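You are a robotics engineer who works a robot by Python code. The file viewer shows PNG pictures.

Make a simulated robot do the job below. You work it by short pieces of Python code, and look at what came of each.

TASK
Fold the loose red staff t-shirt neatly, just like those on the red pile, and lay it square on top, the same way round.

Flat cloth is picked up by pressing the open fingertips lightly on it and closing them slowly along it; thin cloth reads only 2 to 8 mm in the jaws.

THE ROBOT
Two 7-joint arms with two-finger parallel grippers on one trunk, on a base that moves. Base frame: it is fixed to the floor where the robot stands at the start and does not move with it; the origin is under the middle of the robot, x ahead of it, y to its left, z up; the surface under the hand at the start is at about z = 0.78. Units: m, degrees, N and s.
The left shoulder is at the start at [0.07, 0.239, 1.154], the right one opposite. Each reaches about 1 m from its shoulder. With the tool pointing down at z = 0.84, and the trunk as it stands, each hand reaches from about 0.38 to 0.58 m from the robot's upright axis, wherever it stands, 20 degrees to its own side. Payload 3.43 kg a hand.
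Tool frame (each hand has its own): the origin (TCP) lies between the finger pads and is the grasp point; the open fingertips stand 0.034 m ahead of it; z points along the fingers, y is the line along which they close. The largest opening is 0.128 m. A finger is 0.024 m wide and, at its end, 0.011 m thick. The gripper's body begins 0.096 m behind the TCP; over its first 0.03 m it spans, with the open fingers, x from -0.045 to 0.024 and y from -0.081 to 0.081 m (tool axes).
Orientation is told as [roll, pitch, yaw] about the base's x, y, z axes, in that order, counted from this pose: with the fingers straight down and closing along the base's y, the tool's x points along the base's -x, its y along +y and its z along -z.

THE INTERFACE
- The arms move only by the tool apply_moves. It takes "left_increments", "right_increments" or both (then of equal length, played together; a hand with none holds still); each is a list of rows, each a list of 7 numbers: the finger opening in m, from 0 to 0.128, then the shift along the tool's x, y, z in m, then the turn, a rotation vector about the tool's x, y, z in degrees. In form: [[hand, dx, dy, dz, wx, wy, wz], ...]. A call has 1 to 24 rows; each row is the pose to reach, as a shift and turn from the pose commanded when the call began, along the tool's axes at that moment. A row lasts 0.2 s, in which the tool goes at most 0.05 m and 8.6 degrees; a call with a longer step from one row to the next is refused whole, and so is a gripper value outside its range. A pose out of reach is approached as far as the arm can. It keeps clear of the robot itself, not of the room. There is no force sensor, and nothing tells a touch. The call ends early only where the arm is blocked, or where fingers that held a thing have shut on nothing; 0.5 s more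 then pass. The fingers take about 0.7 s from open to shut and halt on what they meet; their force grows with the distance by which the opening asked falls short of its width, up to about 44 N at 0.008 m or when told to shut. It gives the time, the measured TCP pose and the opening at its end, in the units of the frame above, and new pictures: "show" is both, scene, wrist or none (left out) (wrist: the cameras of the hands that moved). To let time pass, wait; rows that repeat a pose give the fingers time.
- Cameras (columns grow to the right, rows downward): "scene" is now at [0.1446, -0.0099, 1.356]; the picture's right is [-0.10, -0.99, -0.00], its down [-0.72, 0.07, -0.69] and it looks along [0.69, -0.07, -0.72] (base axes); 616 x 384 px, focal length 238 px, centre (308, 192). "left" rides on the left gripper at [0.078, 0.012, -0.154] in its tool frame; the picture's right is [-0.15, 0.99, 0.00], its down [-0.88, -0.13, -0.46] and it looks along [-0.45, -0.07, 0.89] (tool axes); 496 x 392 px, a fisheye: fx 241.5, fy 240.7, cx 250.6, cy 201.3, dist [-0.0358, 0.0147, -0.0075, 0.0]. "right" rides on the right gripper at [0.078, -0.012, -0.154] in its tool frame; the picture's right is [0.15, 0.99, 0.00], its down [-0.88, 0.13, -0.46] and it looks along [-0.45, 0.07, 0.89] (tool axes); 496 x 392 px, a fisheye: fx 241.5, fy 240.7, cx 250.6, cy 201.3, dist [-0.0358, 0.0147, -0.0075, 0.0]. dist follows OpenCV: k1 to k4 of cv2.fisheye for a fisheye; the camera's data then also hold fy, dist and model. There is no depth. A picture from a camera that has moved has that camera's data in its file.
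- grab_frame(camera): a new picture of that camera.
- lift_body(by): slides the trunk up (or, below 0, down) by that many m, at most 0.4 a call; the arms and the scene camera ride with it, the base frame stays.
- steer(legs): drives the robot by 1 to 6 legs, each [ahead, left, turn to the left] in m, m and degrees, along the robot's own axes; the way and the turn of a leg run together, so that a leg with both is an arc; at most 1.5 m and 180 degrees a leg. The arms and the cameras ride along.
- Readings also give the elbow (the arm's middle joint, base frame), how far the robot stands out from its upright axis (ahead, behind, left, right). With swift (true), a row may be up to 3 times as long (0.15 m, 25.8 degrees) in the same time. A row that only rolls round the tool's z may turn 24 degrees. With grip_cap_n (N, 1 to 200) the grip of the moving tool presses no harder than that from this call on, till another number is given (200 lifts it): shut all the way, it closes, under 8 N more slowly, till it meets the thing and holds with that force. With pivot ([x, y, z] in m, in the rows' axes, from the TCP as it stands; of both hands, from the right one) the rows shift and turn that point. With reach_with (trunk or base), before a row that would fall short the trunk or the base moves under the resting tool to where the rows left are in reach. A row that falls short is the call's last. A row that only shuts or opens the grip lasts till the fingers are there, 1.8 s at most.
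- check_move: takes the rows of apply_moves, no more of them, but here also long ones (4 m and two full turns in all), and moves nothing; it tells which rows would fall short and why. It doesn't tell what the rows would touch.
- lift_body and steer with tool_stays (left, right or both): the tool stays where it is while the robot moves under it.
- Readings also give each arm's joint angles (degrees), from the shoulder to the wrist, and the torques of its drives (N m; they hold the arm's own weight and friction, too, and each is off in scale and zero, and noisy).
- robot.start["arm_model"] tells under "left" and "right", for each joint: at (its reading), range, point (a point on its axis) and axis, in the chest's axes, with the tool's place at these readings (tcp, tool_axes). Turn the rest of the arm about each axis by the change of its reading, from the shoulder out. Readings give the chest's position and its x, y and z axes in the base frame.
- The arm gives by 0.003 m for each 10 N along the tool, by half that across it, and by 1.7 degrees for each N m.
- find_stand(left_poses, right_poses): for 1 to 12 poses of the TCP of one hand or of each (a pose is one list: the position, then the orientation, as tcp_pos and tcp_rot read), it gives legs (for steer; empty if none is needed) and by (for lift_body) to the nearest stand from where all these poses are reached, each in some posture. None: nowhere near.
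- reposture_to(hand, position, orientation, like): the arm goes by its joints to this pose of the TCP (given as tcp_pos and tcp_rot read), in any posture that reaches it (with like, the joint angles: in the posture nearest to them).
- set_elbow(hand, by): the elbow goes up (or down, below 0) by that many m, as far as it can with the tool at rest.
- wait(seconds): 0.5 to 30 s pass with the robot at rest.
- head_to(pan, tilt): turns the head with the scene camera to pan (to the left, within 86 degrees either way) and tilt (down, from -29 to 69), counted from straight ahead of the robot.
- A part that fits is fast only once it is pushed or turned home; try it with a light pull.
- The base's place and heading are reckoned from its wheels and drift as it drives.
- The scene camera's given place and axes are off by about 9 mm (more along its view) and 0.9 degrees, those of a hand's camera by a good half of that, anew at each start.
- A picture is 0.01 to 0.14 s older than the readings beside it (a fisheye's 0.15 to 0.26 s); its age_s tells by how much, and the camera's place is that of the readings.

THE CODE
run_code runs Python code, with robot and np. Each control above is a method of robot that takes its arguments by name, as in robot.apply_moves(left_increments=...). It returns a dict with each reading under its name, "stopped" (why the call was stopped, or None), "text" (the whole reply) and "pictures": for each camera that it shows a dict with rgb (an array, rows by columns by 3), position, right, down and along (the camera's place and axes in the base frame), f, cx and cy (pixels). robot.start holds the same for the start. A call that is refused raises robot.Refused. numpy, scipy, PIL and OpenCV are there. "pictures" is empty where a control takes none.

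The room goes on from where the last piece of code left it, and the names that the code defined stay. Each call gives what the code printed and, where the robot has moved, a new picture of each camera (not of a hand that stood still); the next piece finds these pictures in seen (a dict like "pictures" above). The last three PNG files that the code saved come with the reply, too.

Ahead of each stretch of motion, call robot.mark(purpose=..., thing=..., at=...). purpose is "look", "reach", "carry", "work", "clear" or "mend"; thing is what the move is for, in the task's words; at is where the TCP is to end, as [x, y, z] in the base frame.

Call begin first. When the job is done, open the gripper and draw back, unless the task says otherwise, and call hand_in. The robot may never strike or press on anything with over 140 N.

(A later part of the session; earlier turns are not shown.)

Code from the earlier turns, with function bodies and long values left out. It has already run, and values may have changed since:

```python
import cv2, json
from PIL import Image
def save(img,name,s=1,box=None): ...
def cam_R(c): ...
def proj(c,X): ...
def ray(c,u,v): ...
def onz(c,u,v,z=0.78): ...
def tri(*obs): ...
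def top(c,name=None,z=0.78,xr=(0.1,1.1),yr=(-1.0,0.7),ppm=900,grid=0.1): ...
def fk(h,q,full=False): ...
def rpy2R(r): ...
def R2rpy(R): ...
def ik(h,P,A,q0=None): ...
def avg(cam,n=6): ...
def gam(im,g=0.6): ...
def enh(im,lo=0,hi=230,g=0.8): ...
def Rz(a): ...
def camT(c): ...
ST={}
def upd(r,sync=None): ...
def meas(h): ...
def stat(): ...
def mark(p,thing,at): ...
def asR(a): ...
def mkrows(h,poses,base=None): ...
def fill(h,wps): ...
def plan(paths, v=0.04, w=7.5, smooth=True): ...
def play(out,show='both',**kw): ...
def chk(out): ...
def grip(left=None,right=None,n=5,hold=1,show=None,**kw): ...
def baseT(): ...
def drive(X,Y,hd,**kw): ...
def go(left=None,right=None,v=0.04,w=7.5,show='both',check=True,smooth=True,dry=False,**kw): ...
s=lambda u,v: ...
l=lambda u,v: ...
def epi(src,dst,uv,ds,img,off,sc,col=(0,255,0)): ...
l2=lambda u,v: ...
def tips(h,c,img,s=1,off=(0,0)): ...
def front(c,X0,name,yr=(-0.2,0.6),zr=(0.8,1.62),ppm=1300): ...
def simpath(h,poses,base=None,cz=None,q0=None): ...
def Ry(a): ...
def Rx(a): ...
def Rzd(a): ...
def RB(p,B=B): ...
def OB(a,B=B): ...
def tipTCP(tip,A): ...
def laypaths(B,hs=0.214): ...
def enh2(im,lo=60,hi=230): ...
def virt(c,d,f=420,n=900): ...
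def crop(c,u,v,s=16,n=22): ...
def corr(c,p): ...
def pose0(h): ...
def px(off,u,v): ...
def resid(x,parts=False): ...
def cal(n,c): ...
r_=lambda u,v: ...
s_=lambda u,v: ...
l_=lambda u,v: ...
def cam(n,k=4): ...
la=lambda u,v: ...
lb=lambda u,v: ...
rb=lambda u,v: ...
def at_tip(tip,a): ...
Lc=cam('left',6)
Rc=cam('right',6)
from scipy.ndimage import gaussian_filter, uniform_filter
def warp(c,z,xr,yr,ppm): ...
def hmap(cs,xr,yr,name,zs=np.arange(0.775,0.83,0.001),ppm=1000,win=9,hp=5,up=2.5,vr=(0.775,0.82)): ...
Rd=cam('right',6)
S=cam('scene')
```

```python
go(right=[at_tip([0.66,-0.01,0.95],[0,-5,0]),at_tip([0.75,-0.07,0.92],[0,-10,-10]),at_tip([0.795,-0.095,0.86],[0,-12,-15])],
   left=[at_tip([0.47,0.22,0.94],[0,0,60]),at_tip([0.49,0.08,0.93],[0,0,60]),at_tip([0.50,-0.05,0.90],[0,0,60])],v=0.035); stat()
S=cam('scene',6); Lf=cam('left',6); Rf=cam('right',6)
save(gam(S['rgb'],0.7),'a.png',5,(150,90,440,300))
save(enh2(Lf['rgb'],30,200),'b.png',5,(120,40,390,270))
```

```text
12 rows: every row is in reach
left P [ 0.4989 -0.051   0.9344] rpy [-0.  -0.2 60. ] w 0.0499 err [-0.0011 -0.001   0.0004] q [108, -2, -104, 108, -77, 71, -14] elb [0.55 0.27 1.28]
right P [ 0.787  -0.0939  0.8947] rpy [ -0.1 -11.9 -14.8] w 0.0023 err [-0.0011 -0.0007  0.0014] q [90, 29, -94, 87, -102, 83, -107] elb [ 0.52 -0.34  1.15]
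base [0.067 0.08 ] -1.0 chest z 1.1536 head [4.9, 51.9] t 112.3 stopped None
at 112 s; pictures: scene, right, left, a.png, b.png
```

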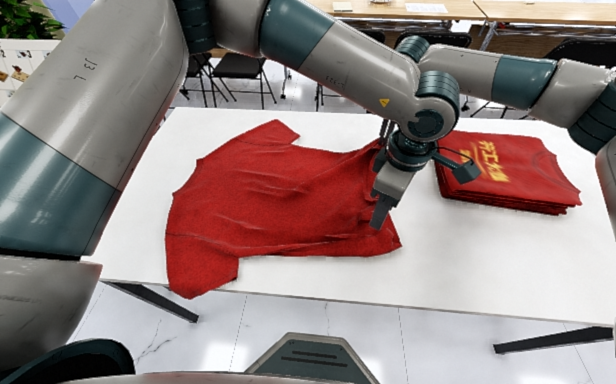

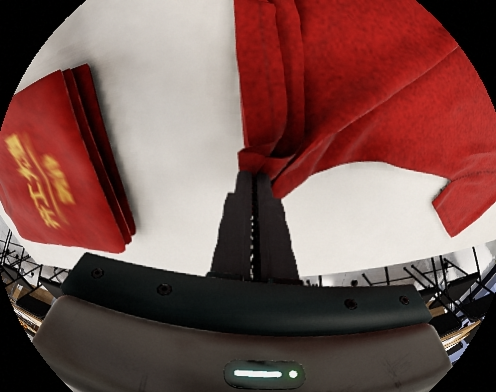

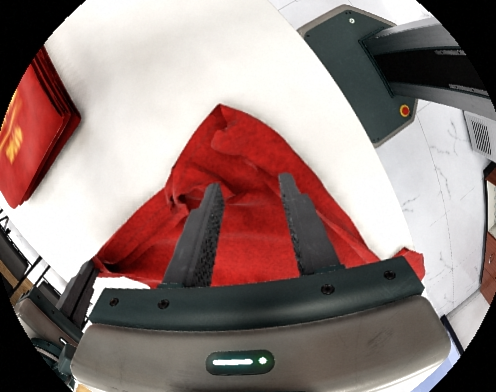

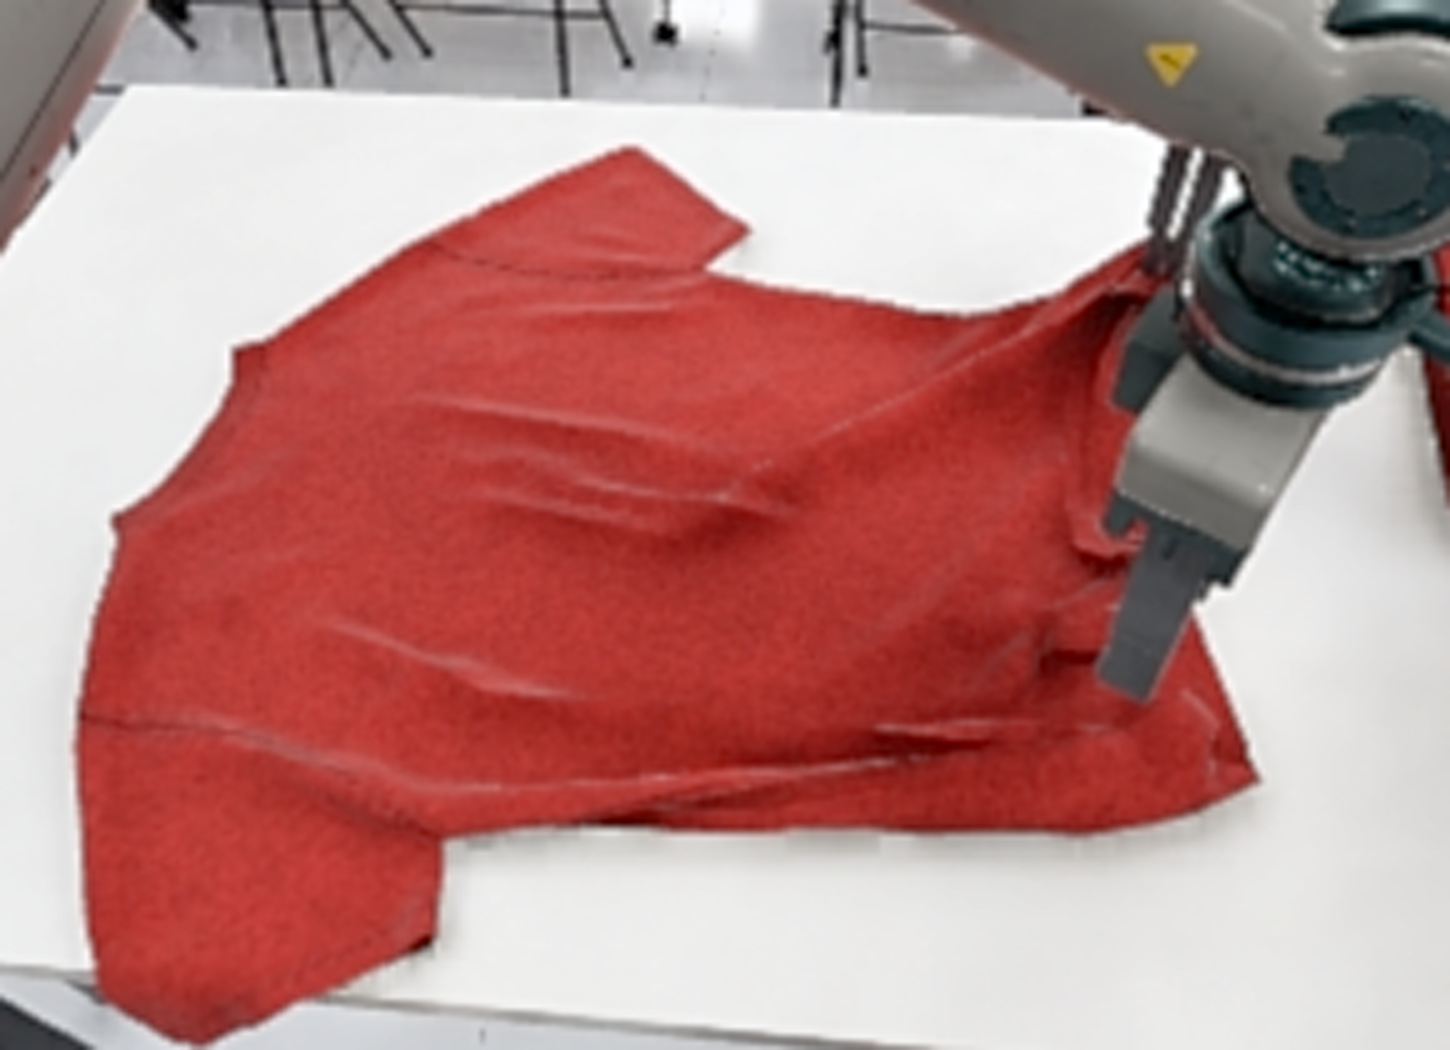

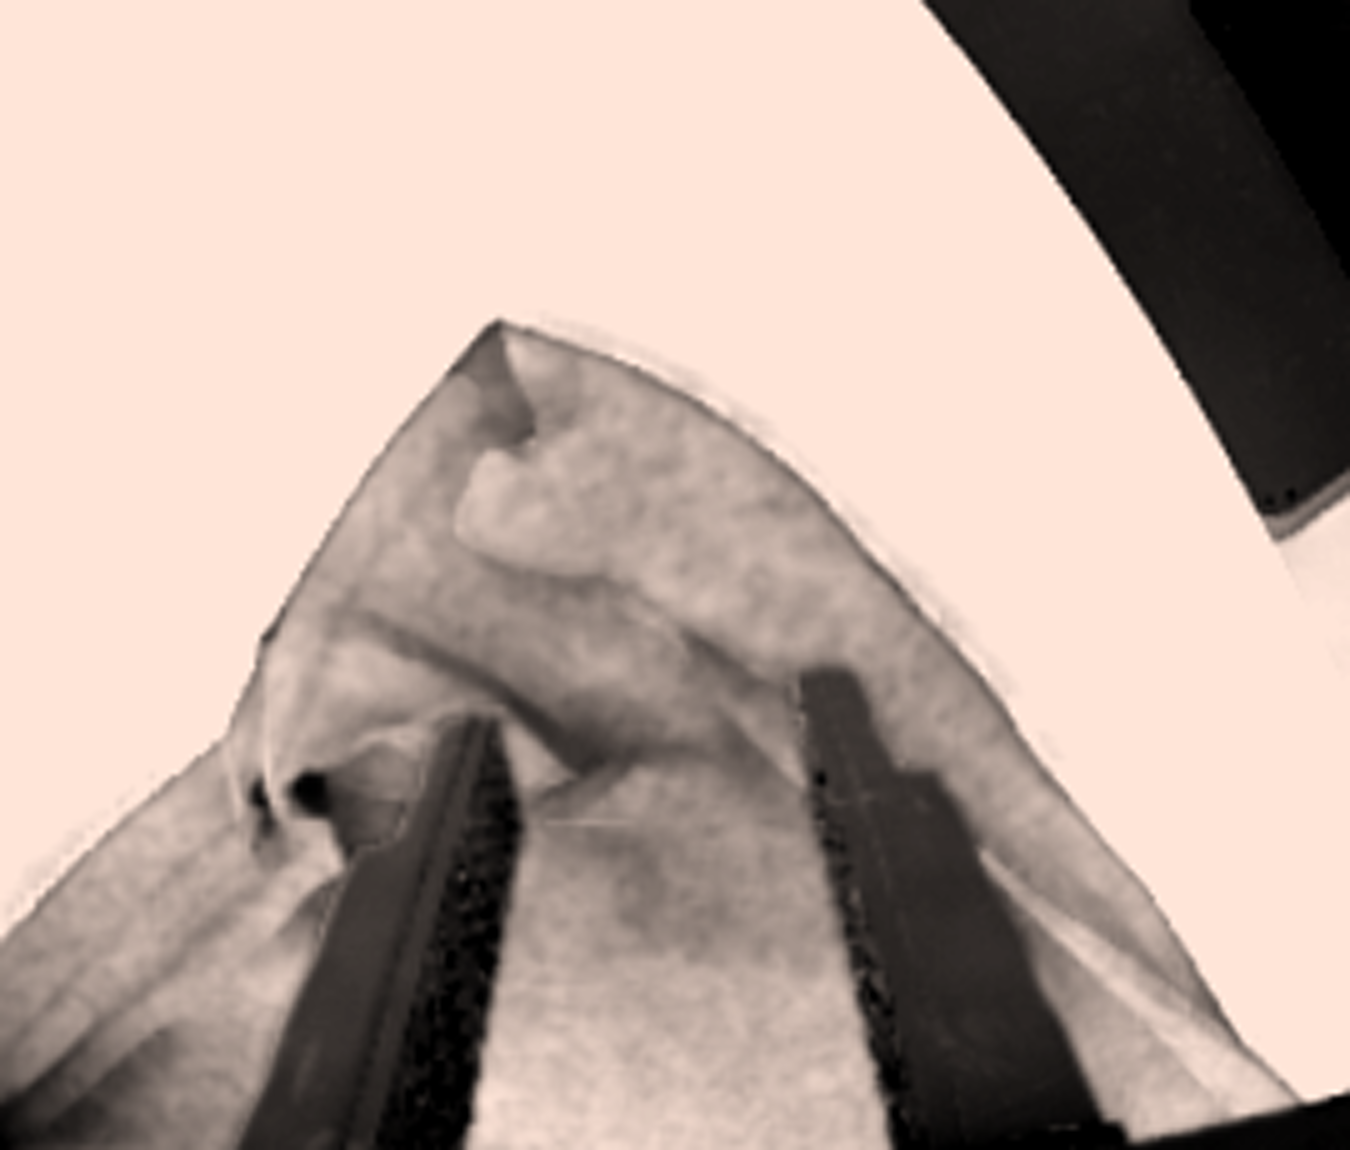

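```python
Z,Q=hmap([Lf,S],(0.42,0.62),(-0.14,0.04),'a.png',up=5,win=7,hp=5)
save(enh2(S['rgb'],30,190),'b.png',16,(350,205,420,265))
Image.fromarray(enh2(top(Lf,z=0.80,xr=(0.42,0.62),yr=(-0.14,0.04),ppm=5000,grid=0.02),50,200)).save('c.png')
```

```text
at 112 s; pictures: a.png, b.png, c.png
```

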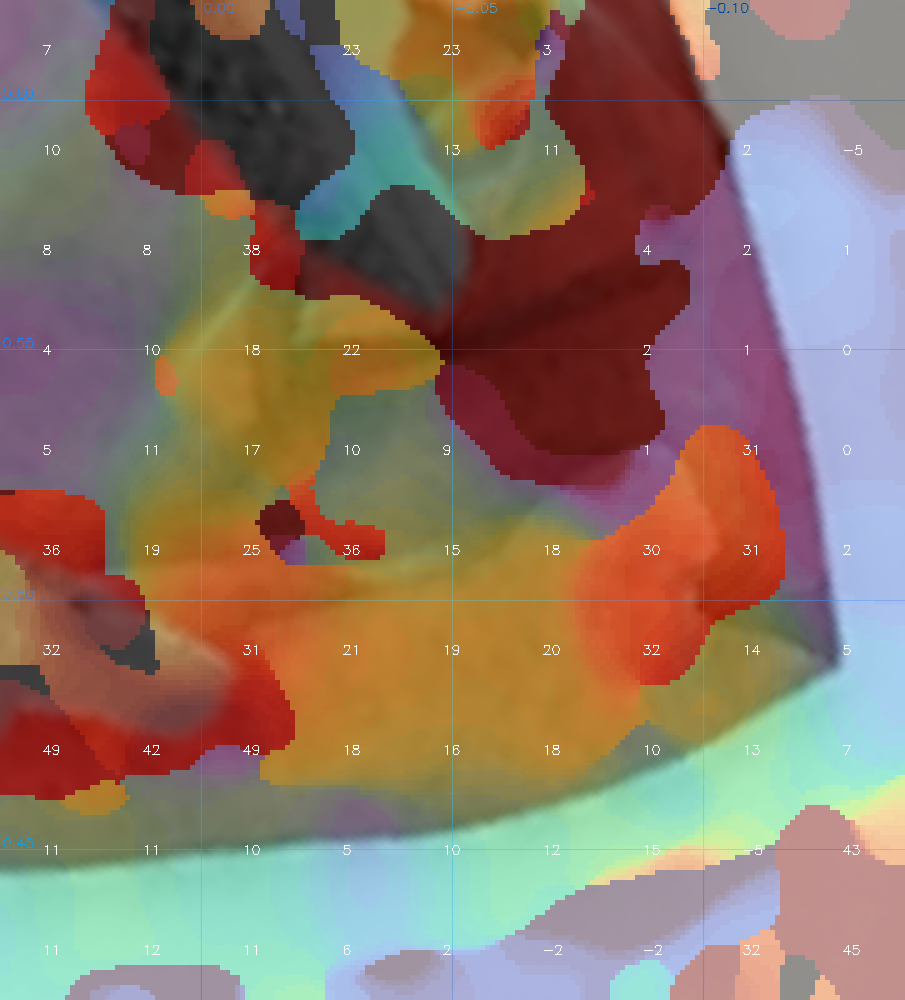

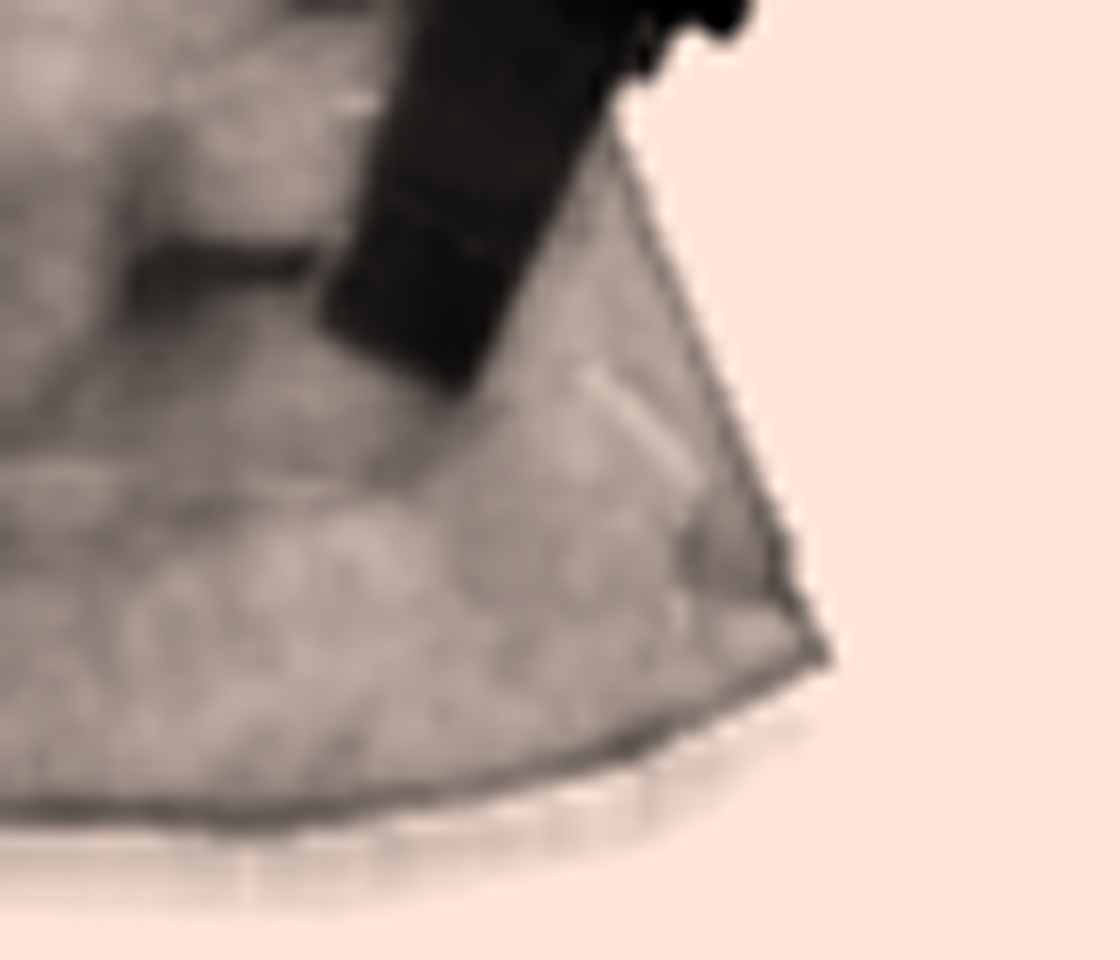

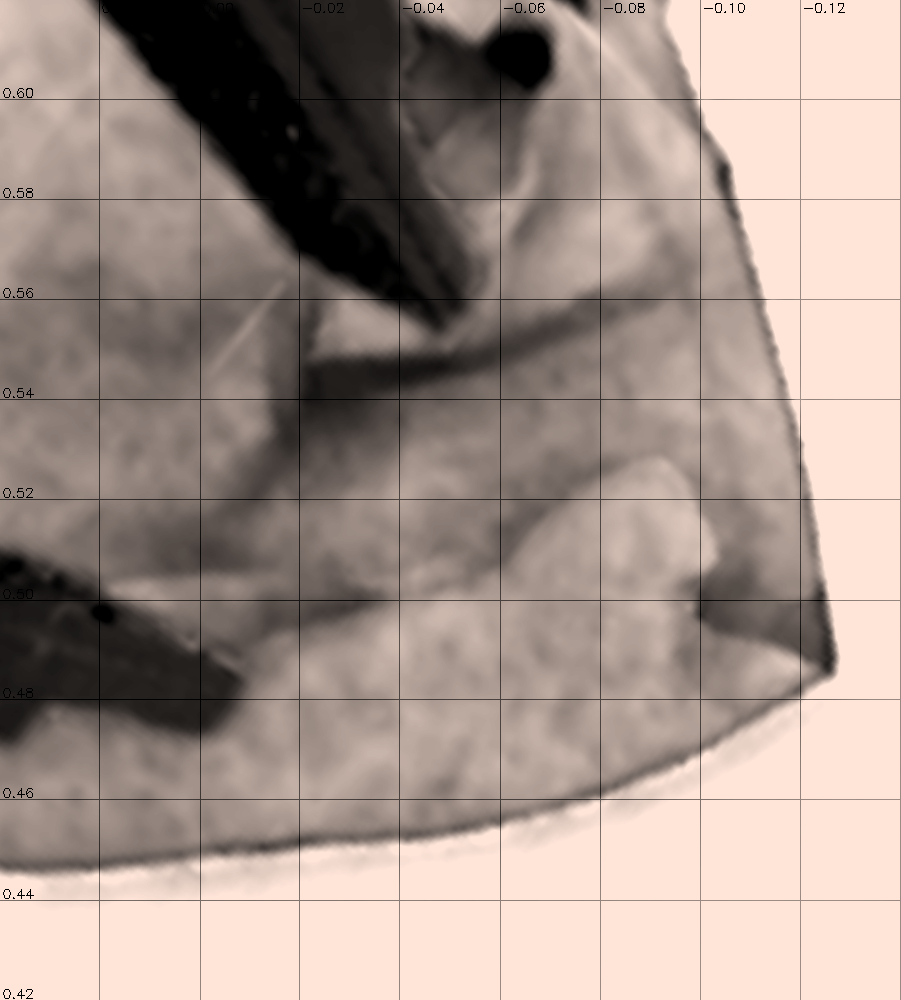

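```python
mark('reach','near hem corner',[0.51,-0.086,0.829])
go(left=[at_tip([0.51,-0.085,0.83],[0,0,68])+(0.052,),at_tip([0.51,-0.086,0.795],[0,0,68])],v=[0.03,0.018],show=None)
grip(left=0.0,n=5,hold=1); print(ST['left_gripper_width'])
mark('work','near hem corner',[0.43,-0.09,0.89])
go(left=[at_tip([0.495,-0.088,0.84],[0,0,66]),at_tip([0.43,-0.085,0.86],[0,0,60])],v=0.025); stat()
S=cam('scene',6); Lf=cam('left',6); Rf=cam('right',6)
save(gam(S['rgb'],0.7),'a.png',5,(150,90,440,300))
save(enh2(Lf['rgb'],30,200),'b.png',3)
```

```text
5 rows: every row is in reach
0.0031
5 rows: every row is in reach
left P [ 0.4294 -0.0852  0.8942] rpy [-0.2 -0.1 60.1] w 0.0031 err [-0.0006 -0.0002  0.0002] q [106, -10, -106, 111, -82, 67, -1] elb [0.54 0.21 1.26]
right P [ 0.7874 -0.0937  0.8945] rpy [ -0.1 -11.9 -14.8] w 0.0023 err [-0.0008 -0.0005  0.0012] q [90, 29, -94, 87, -102, 83, -107] elb [ 0.53 -0.34  1.15]
base [0.067 0.08 ] -1.0 chest z 1.1531 head [4.9, 51.9] t 127.3 stopped None
at 128 s; pictures: scene, left, a.png, b.png
```

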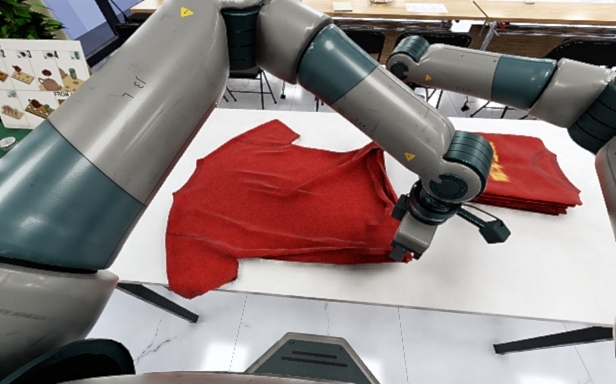

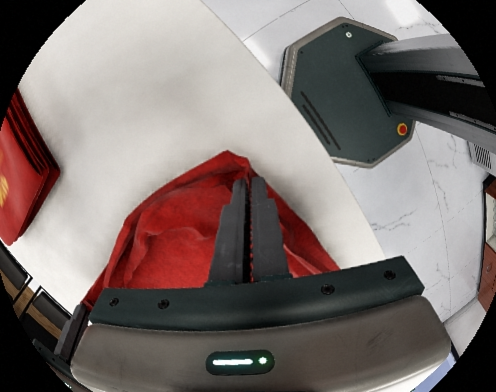

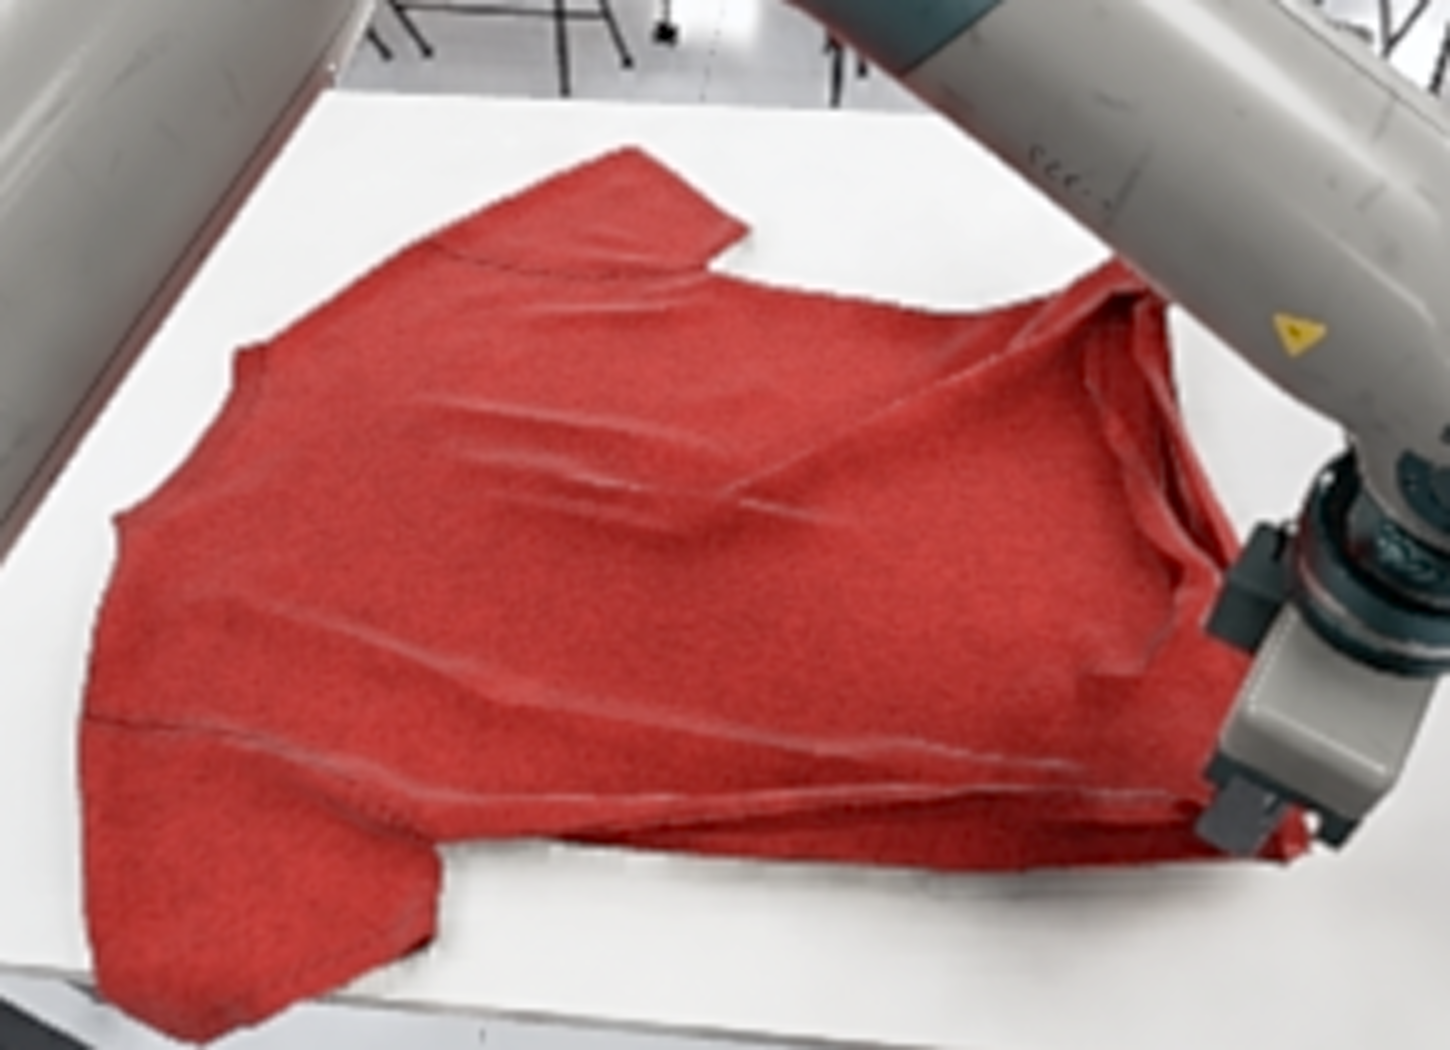

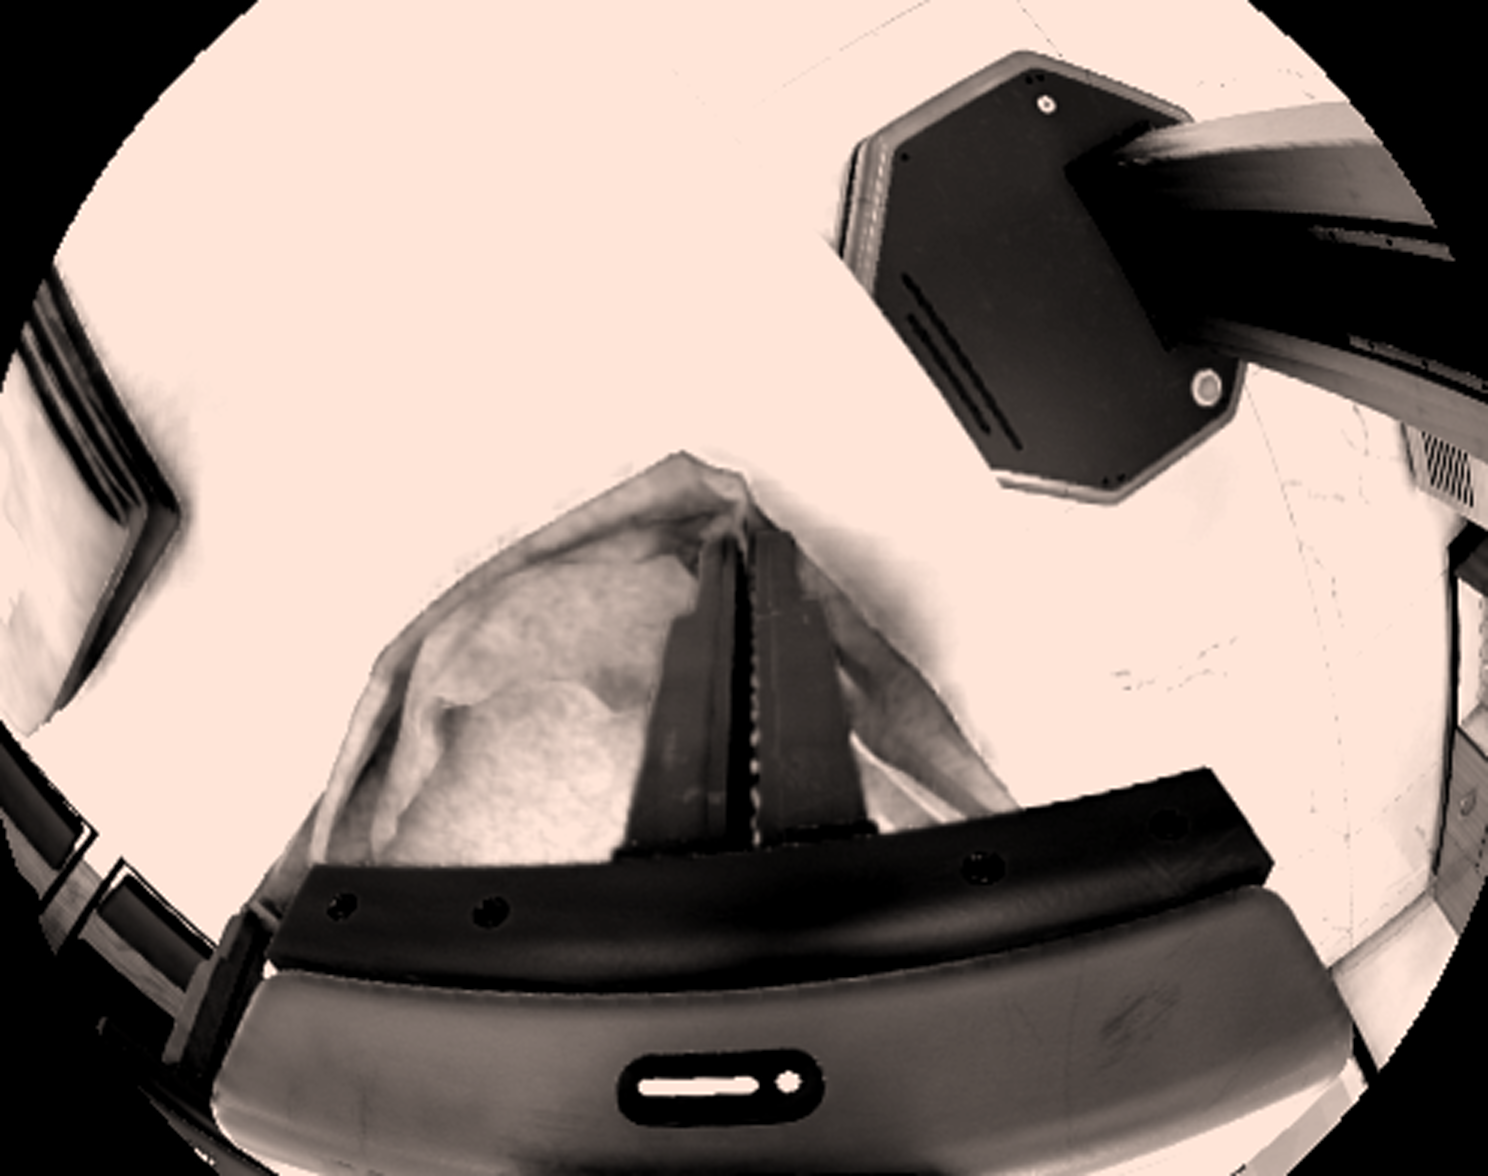

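```python
mark('work','hem of the t-shirt',[0.40,0.02,1.05])
go(left=[at_tip([0.405,-0.055,0.92],[0,0,55]),at_tip([0.405,0.02,1.03],[0,0,50])],
   right=[at_tip([0.815,-0.085,0.92],[0,-15,-15]),at_tip([0.83,-0.02,1.03],[0,-22,-15])],v=0.03); stat()
S=cam('scene',4); Lf=cam('left',4); Rf=cam('right',4)
save(gam(S['rgb'],0.7),'a.png',4,(130,40,480,310))
```

```text
7 rows: every row is in reach
left P [0.4041 0.02   1.0649] rpy [ 0.  -0.1 50.1] w 0.0031 err [-0.0009 -0.      0.0009] q [119, 7, -89, 125, -64, 78, -14] elb [0.52 0.33 1.36]
right P [ 0.8162 -0.0168  1.0632] rpy [ -0.1 -21.9 -15. ] w 0.0023 err [-0.0015 -0.0001  0.0017] q [103, 19, -91, 81, -100, 90, -104] elb [ 0.54 -0.27  1.25]
base [0.067 0.08 ] -1.0 chest z 1.1532 head [4.9, 51.9] t 129.5 stopped None
at 130 s; pictures: scene, right, left, a.png
```

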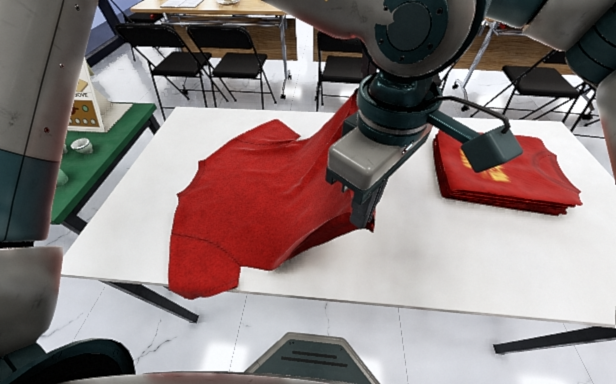

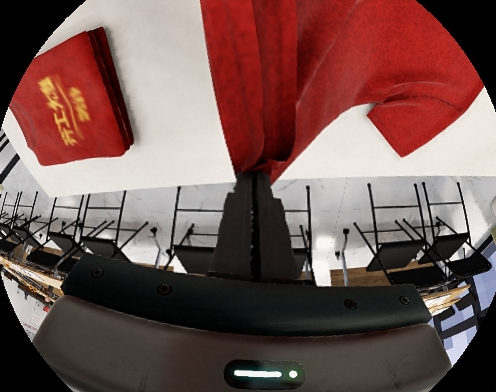

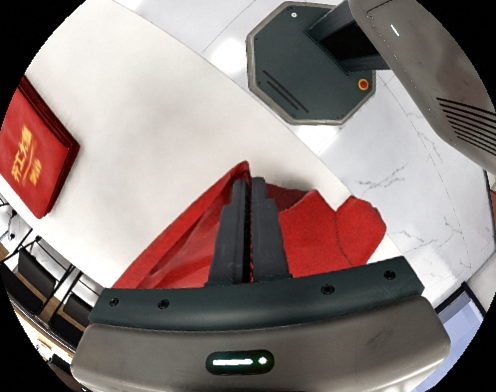

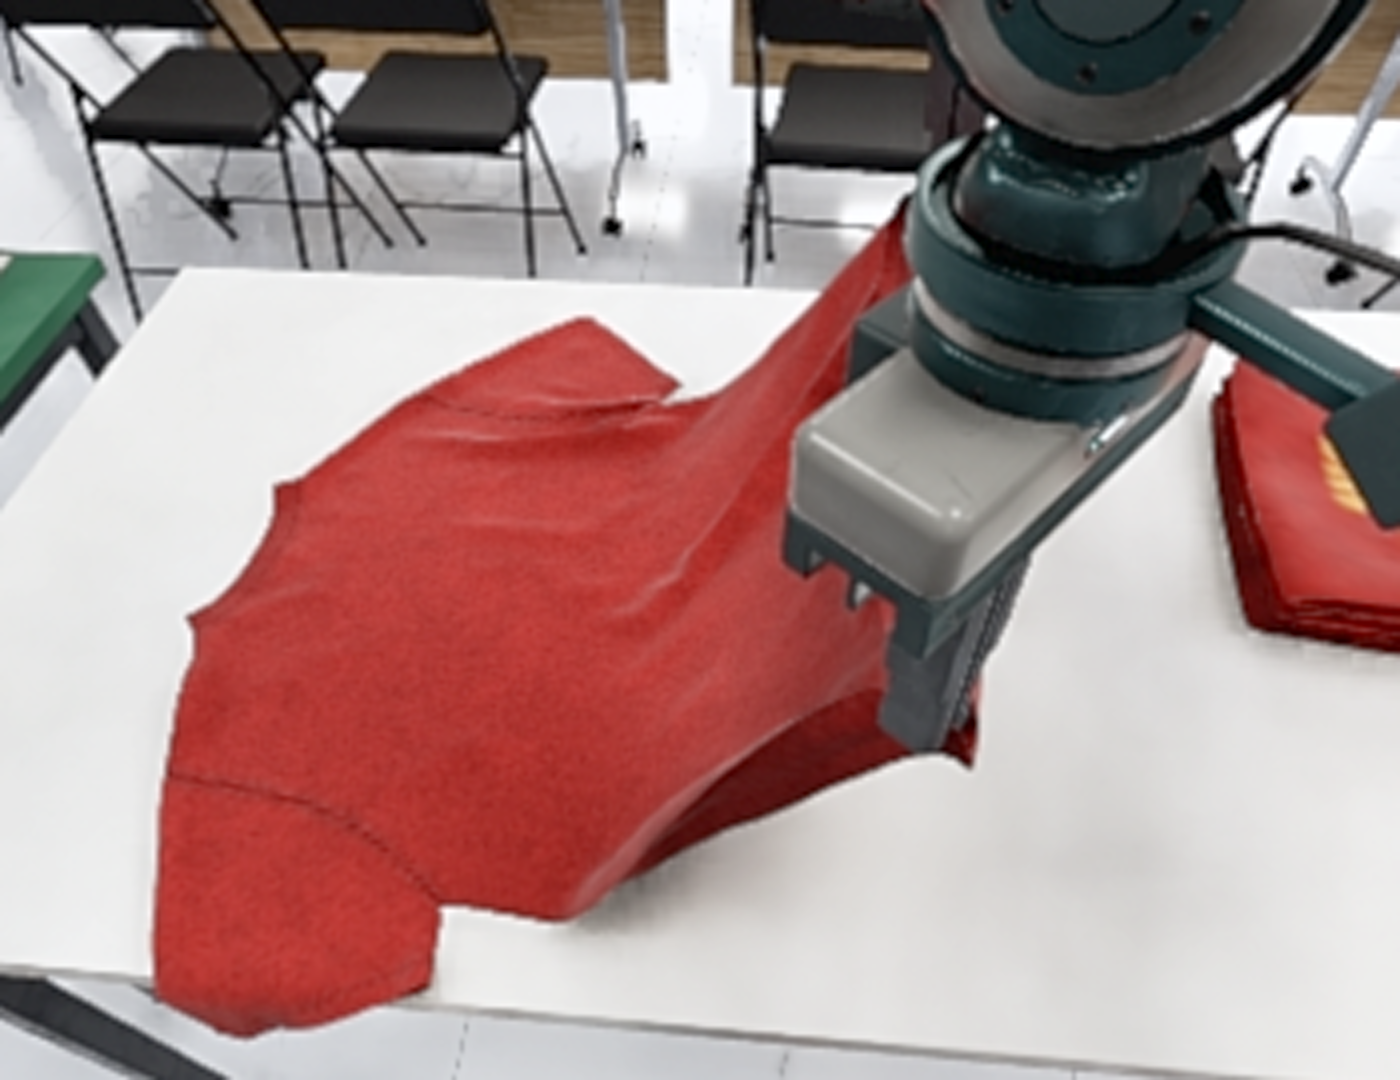

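```python
save(enh2(Rf['rgb'],30,200),'a.png',6,(170,0,380,200))
save(enh2(Lf['rgb'],30,220),'b.png',6,(100,140,350,300))
print(meas('left')[0]+0.03*meas('left')[1][:,2],meas('right')[0]+0.03*meas('right')[1][:,2])
```

```text
[0.40415317 0.02001016 1.03490005] [ 0.82696902 -0.01979263  1.03536495]
at 130 s; pictures: a.png, b.png
```

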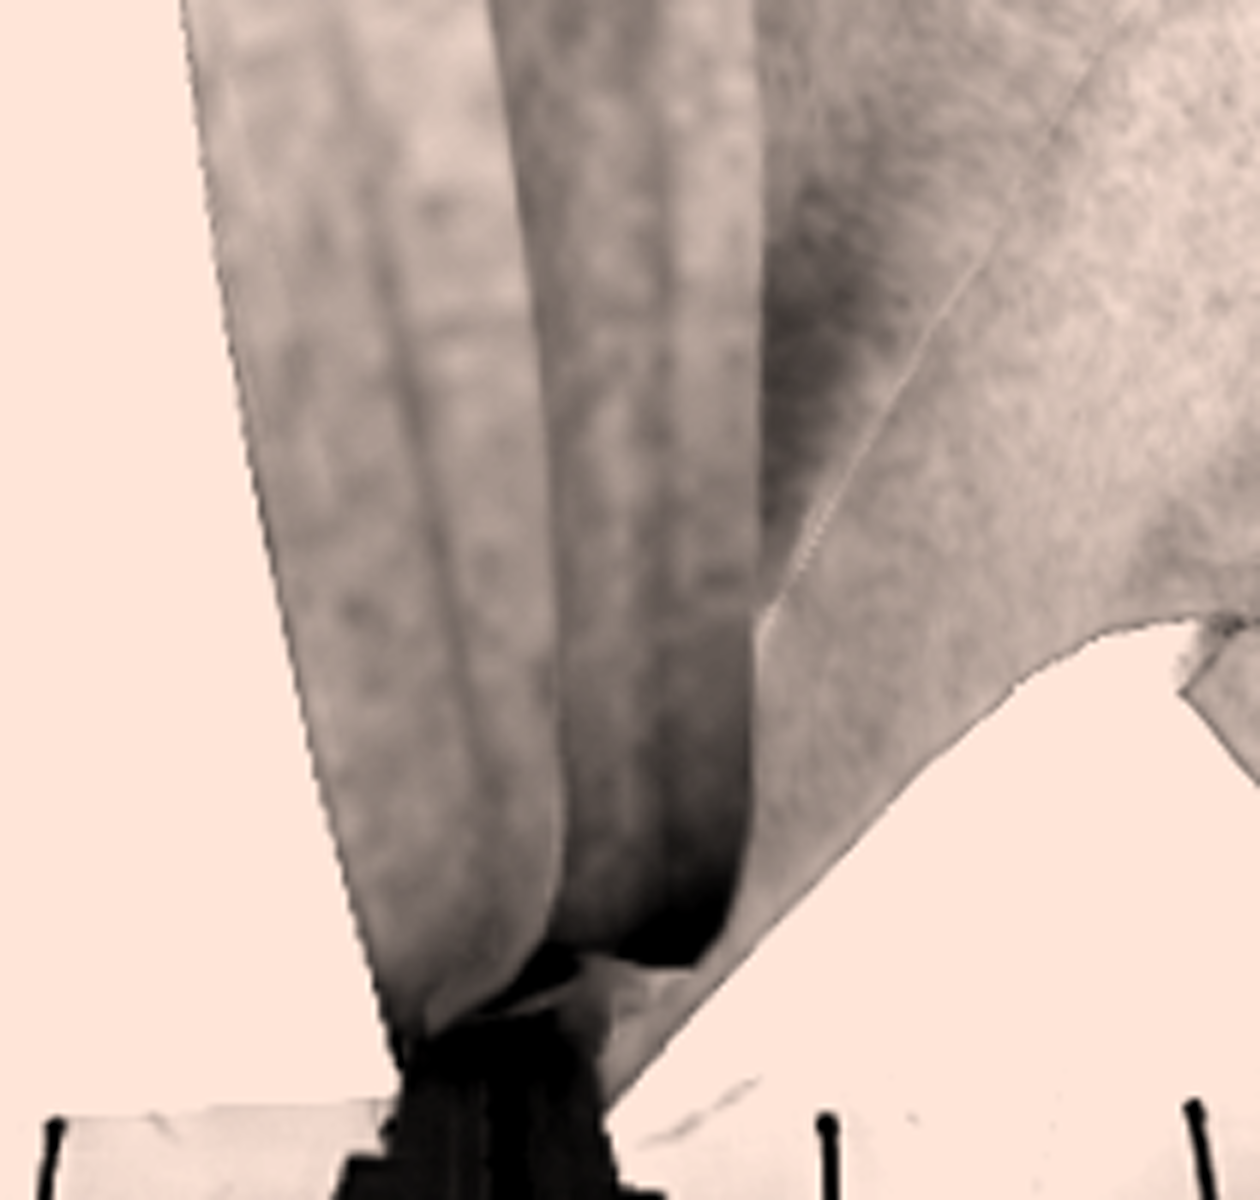

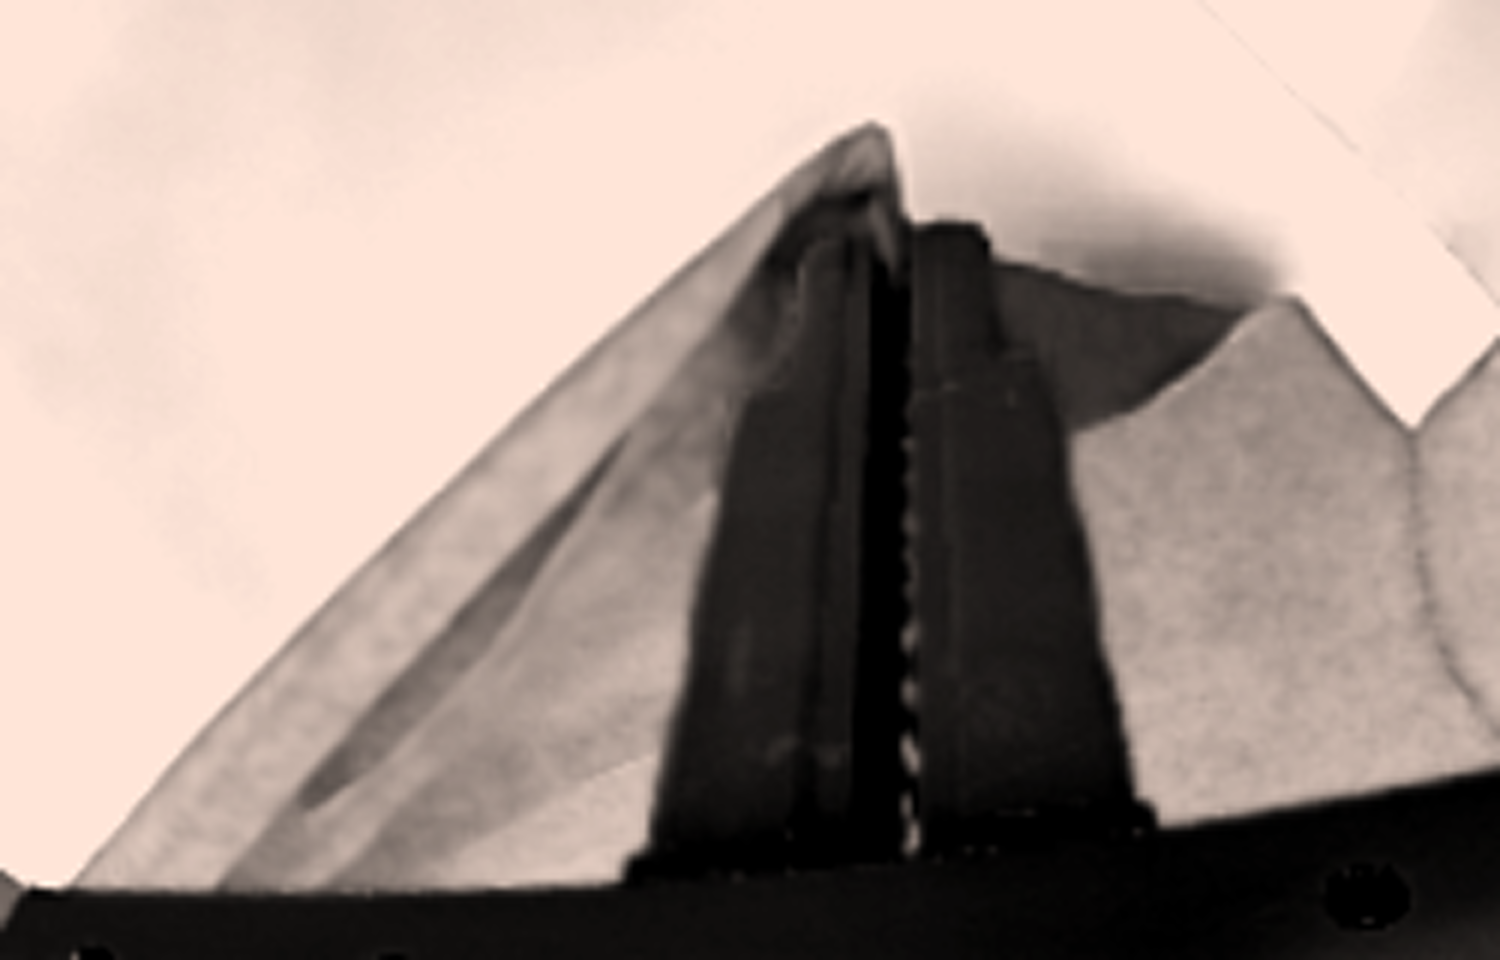

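```python
AR=Ry(-25)@rpy2R([0,0,48])
go(left=[at_tip([0.398,0.02,1.03],[0,0,70])],right=[at_tip([0.838,-0.01,1.03],AR)],v=0.03); stat()
S=cam('scene',4); Lf=cam('left',4); Rf=cam('right',4)
save(enh2(Rf['rgb'],30,200),'a.png',3)
save(enh2(Lf['rgb'],30,220),'b.png',5,(40,100,350,300))
```

```text
9 rows: every row is in reach
left P [0.3971 0.0194 1.0652] rpy [-0.3 -0.3 70.2] w 0.0031 err [-0.0009 -0.0006  0.0012] q [123, 6, -92, 126, -62, 74, 6] elb [0.51 0.33 1.39]
right P [ 0.8216 -0.0107  1.0622] rpy [-19.3 -16.7  51. ] w 0.0023 err [-0.002  -0.0007  0.0014] q [104, 22, -93, 85, -100, 82, -164] elb [ 0.53 -0.29  1.25]
base [0.067 0.08 ] -1.0 chest z 1.1545 head [4.9, 51.9] t 132.7 stopped None
at 133 s; pictures: scene, right, left, a.png, b.png
```

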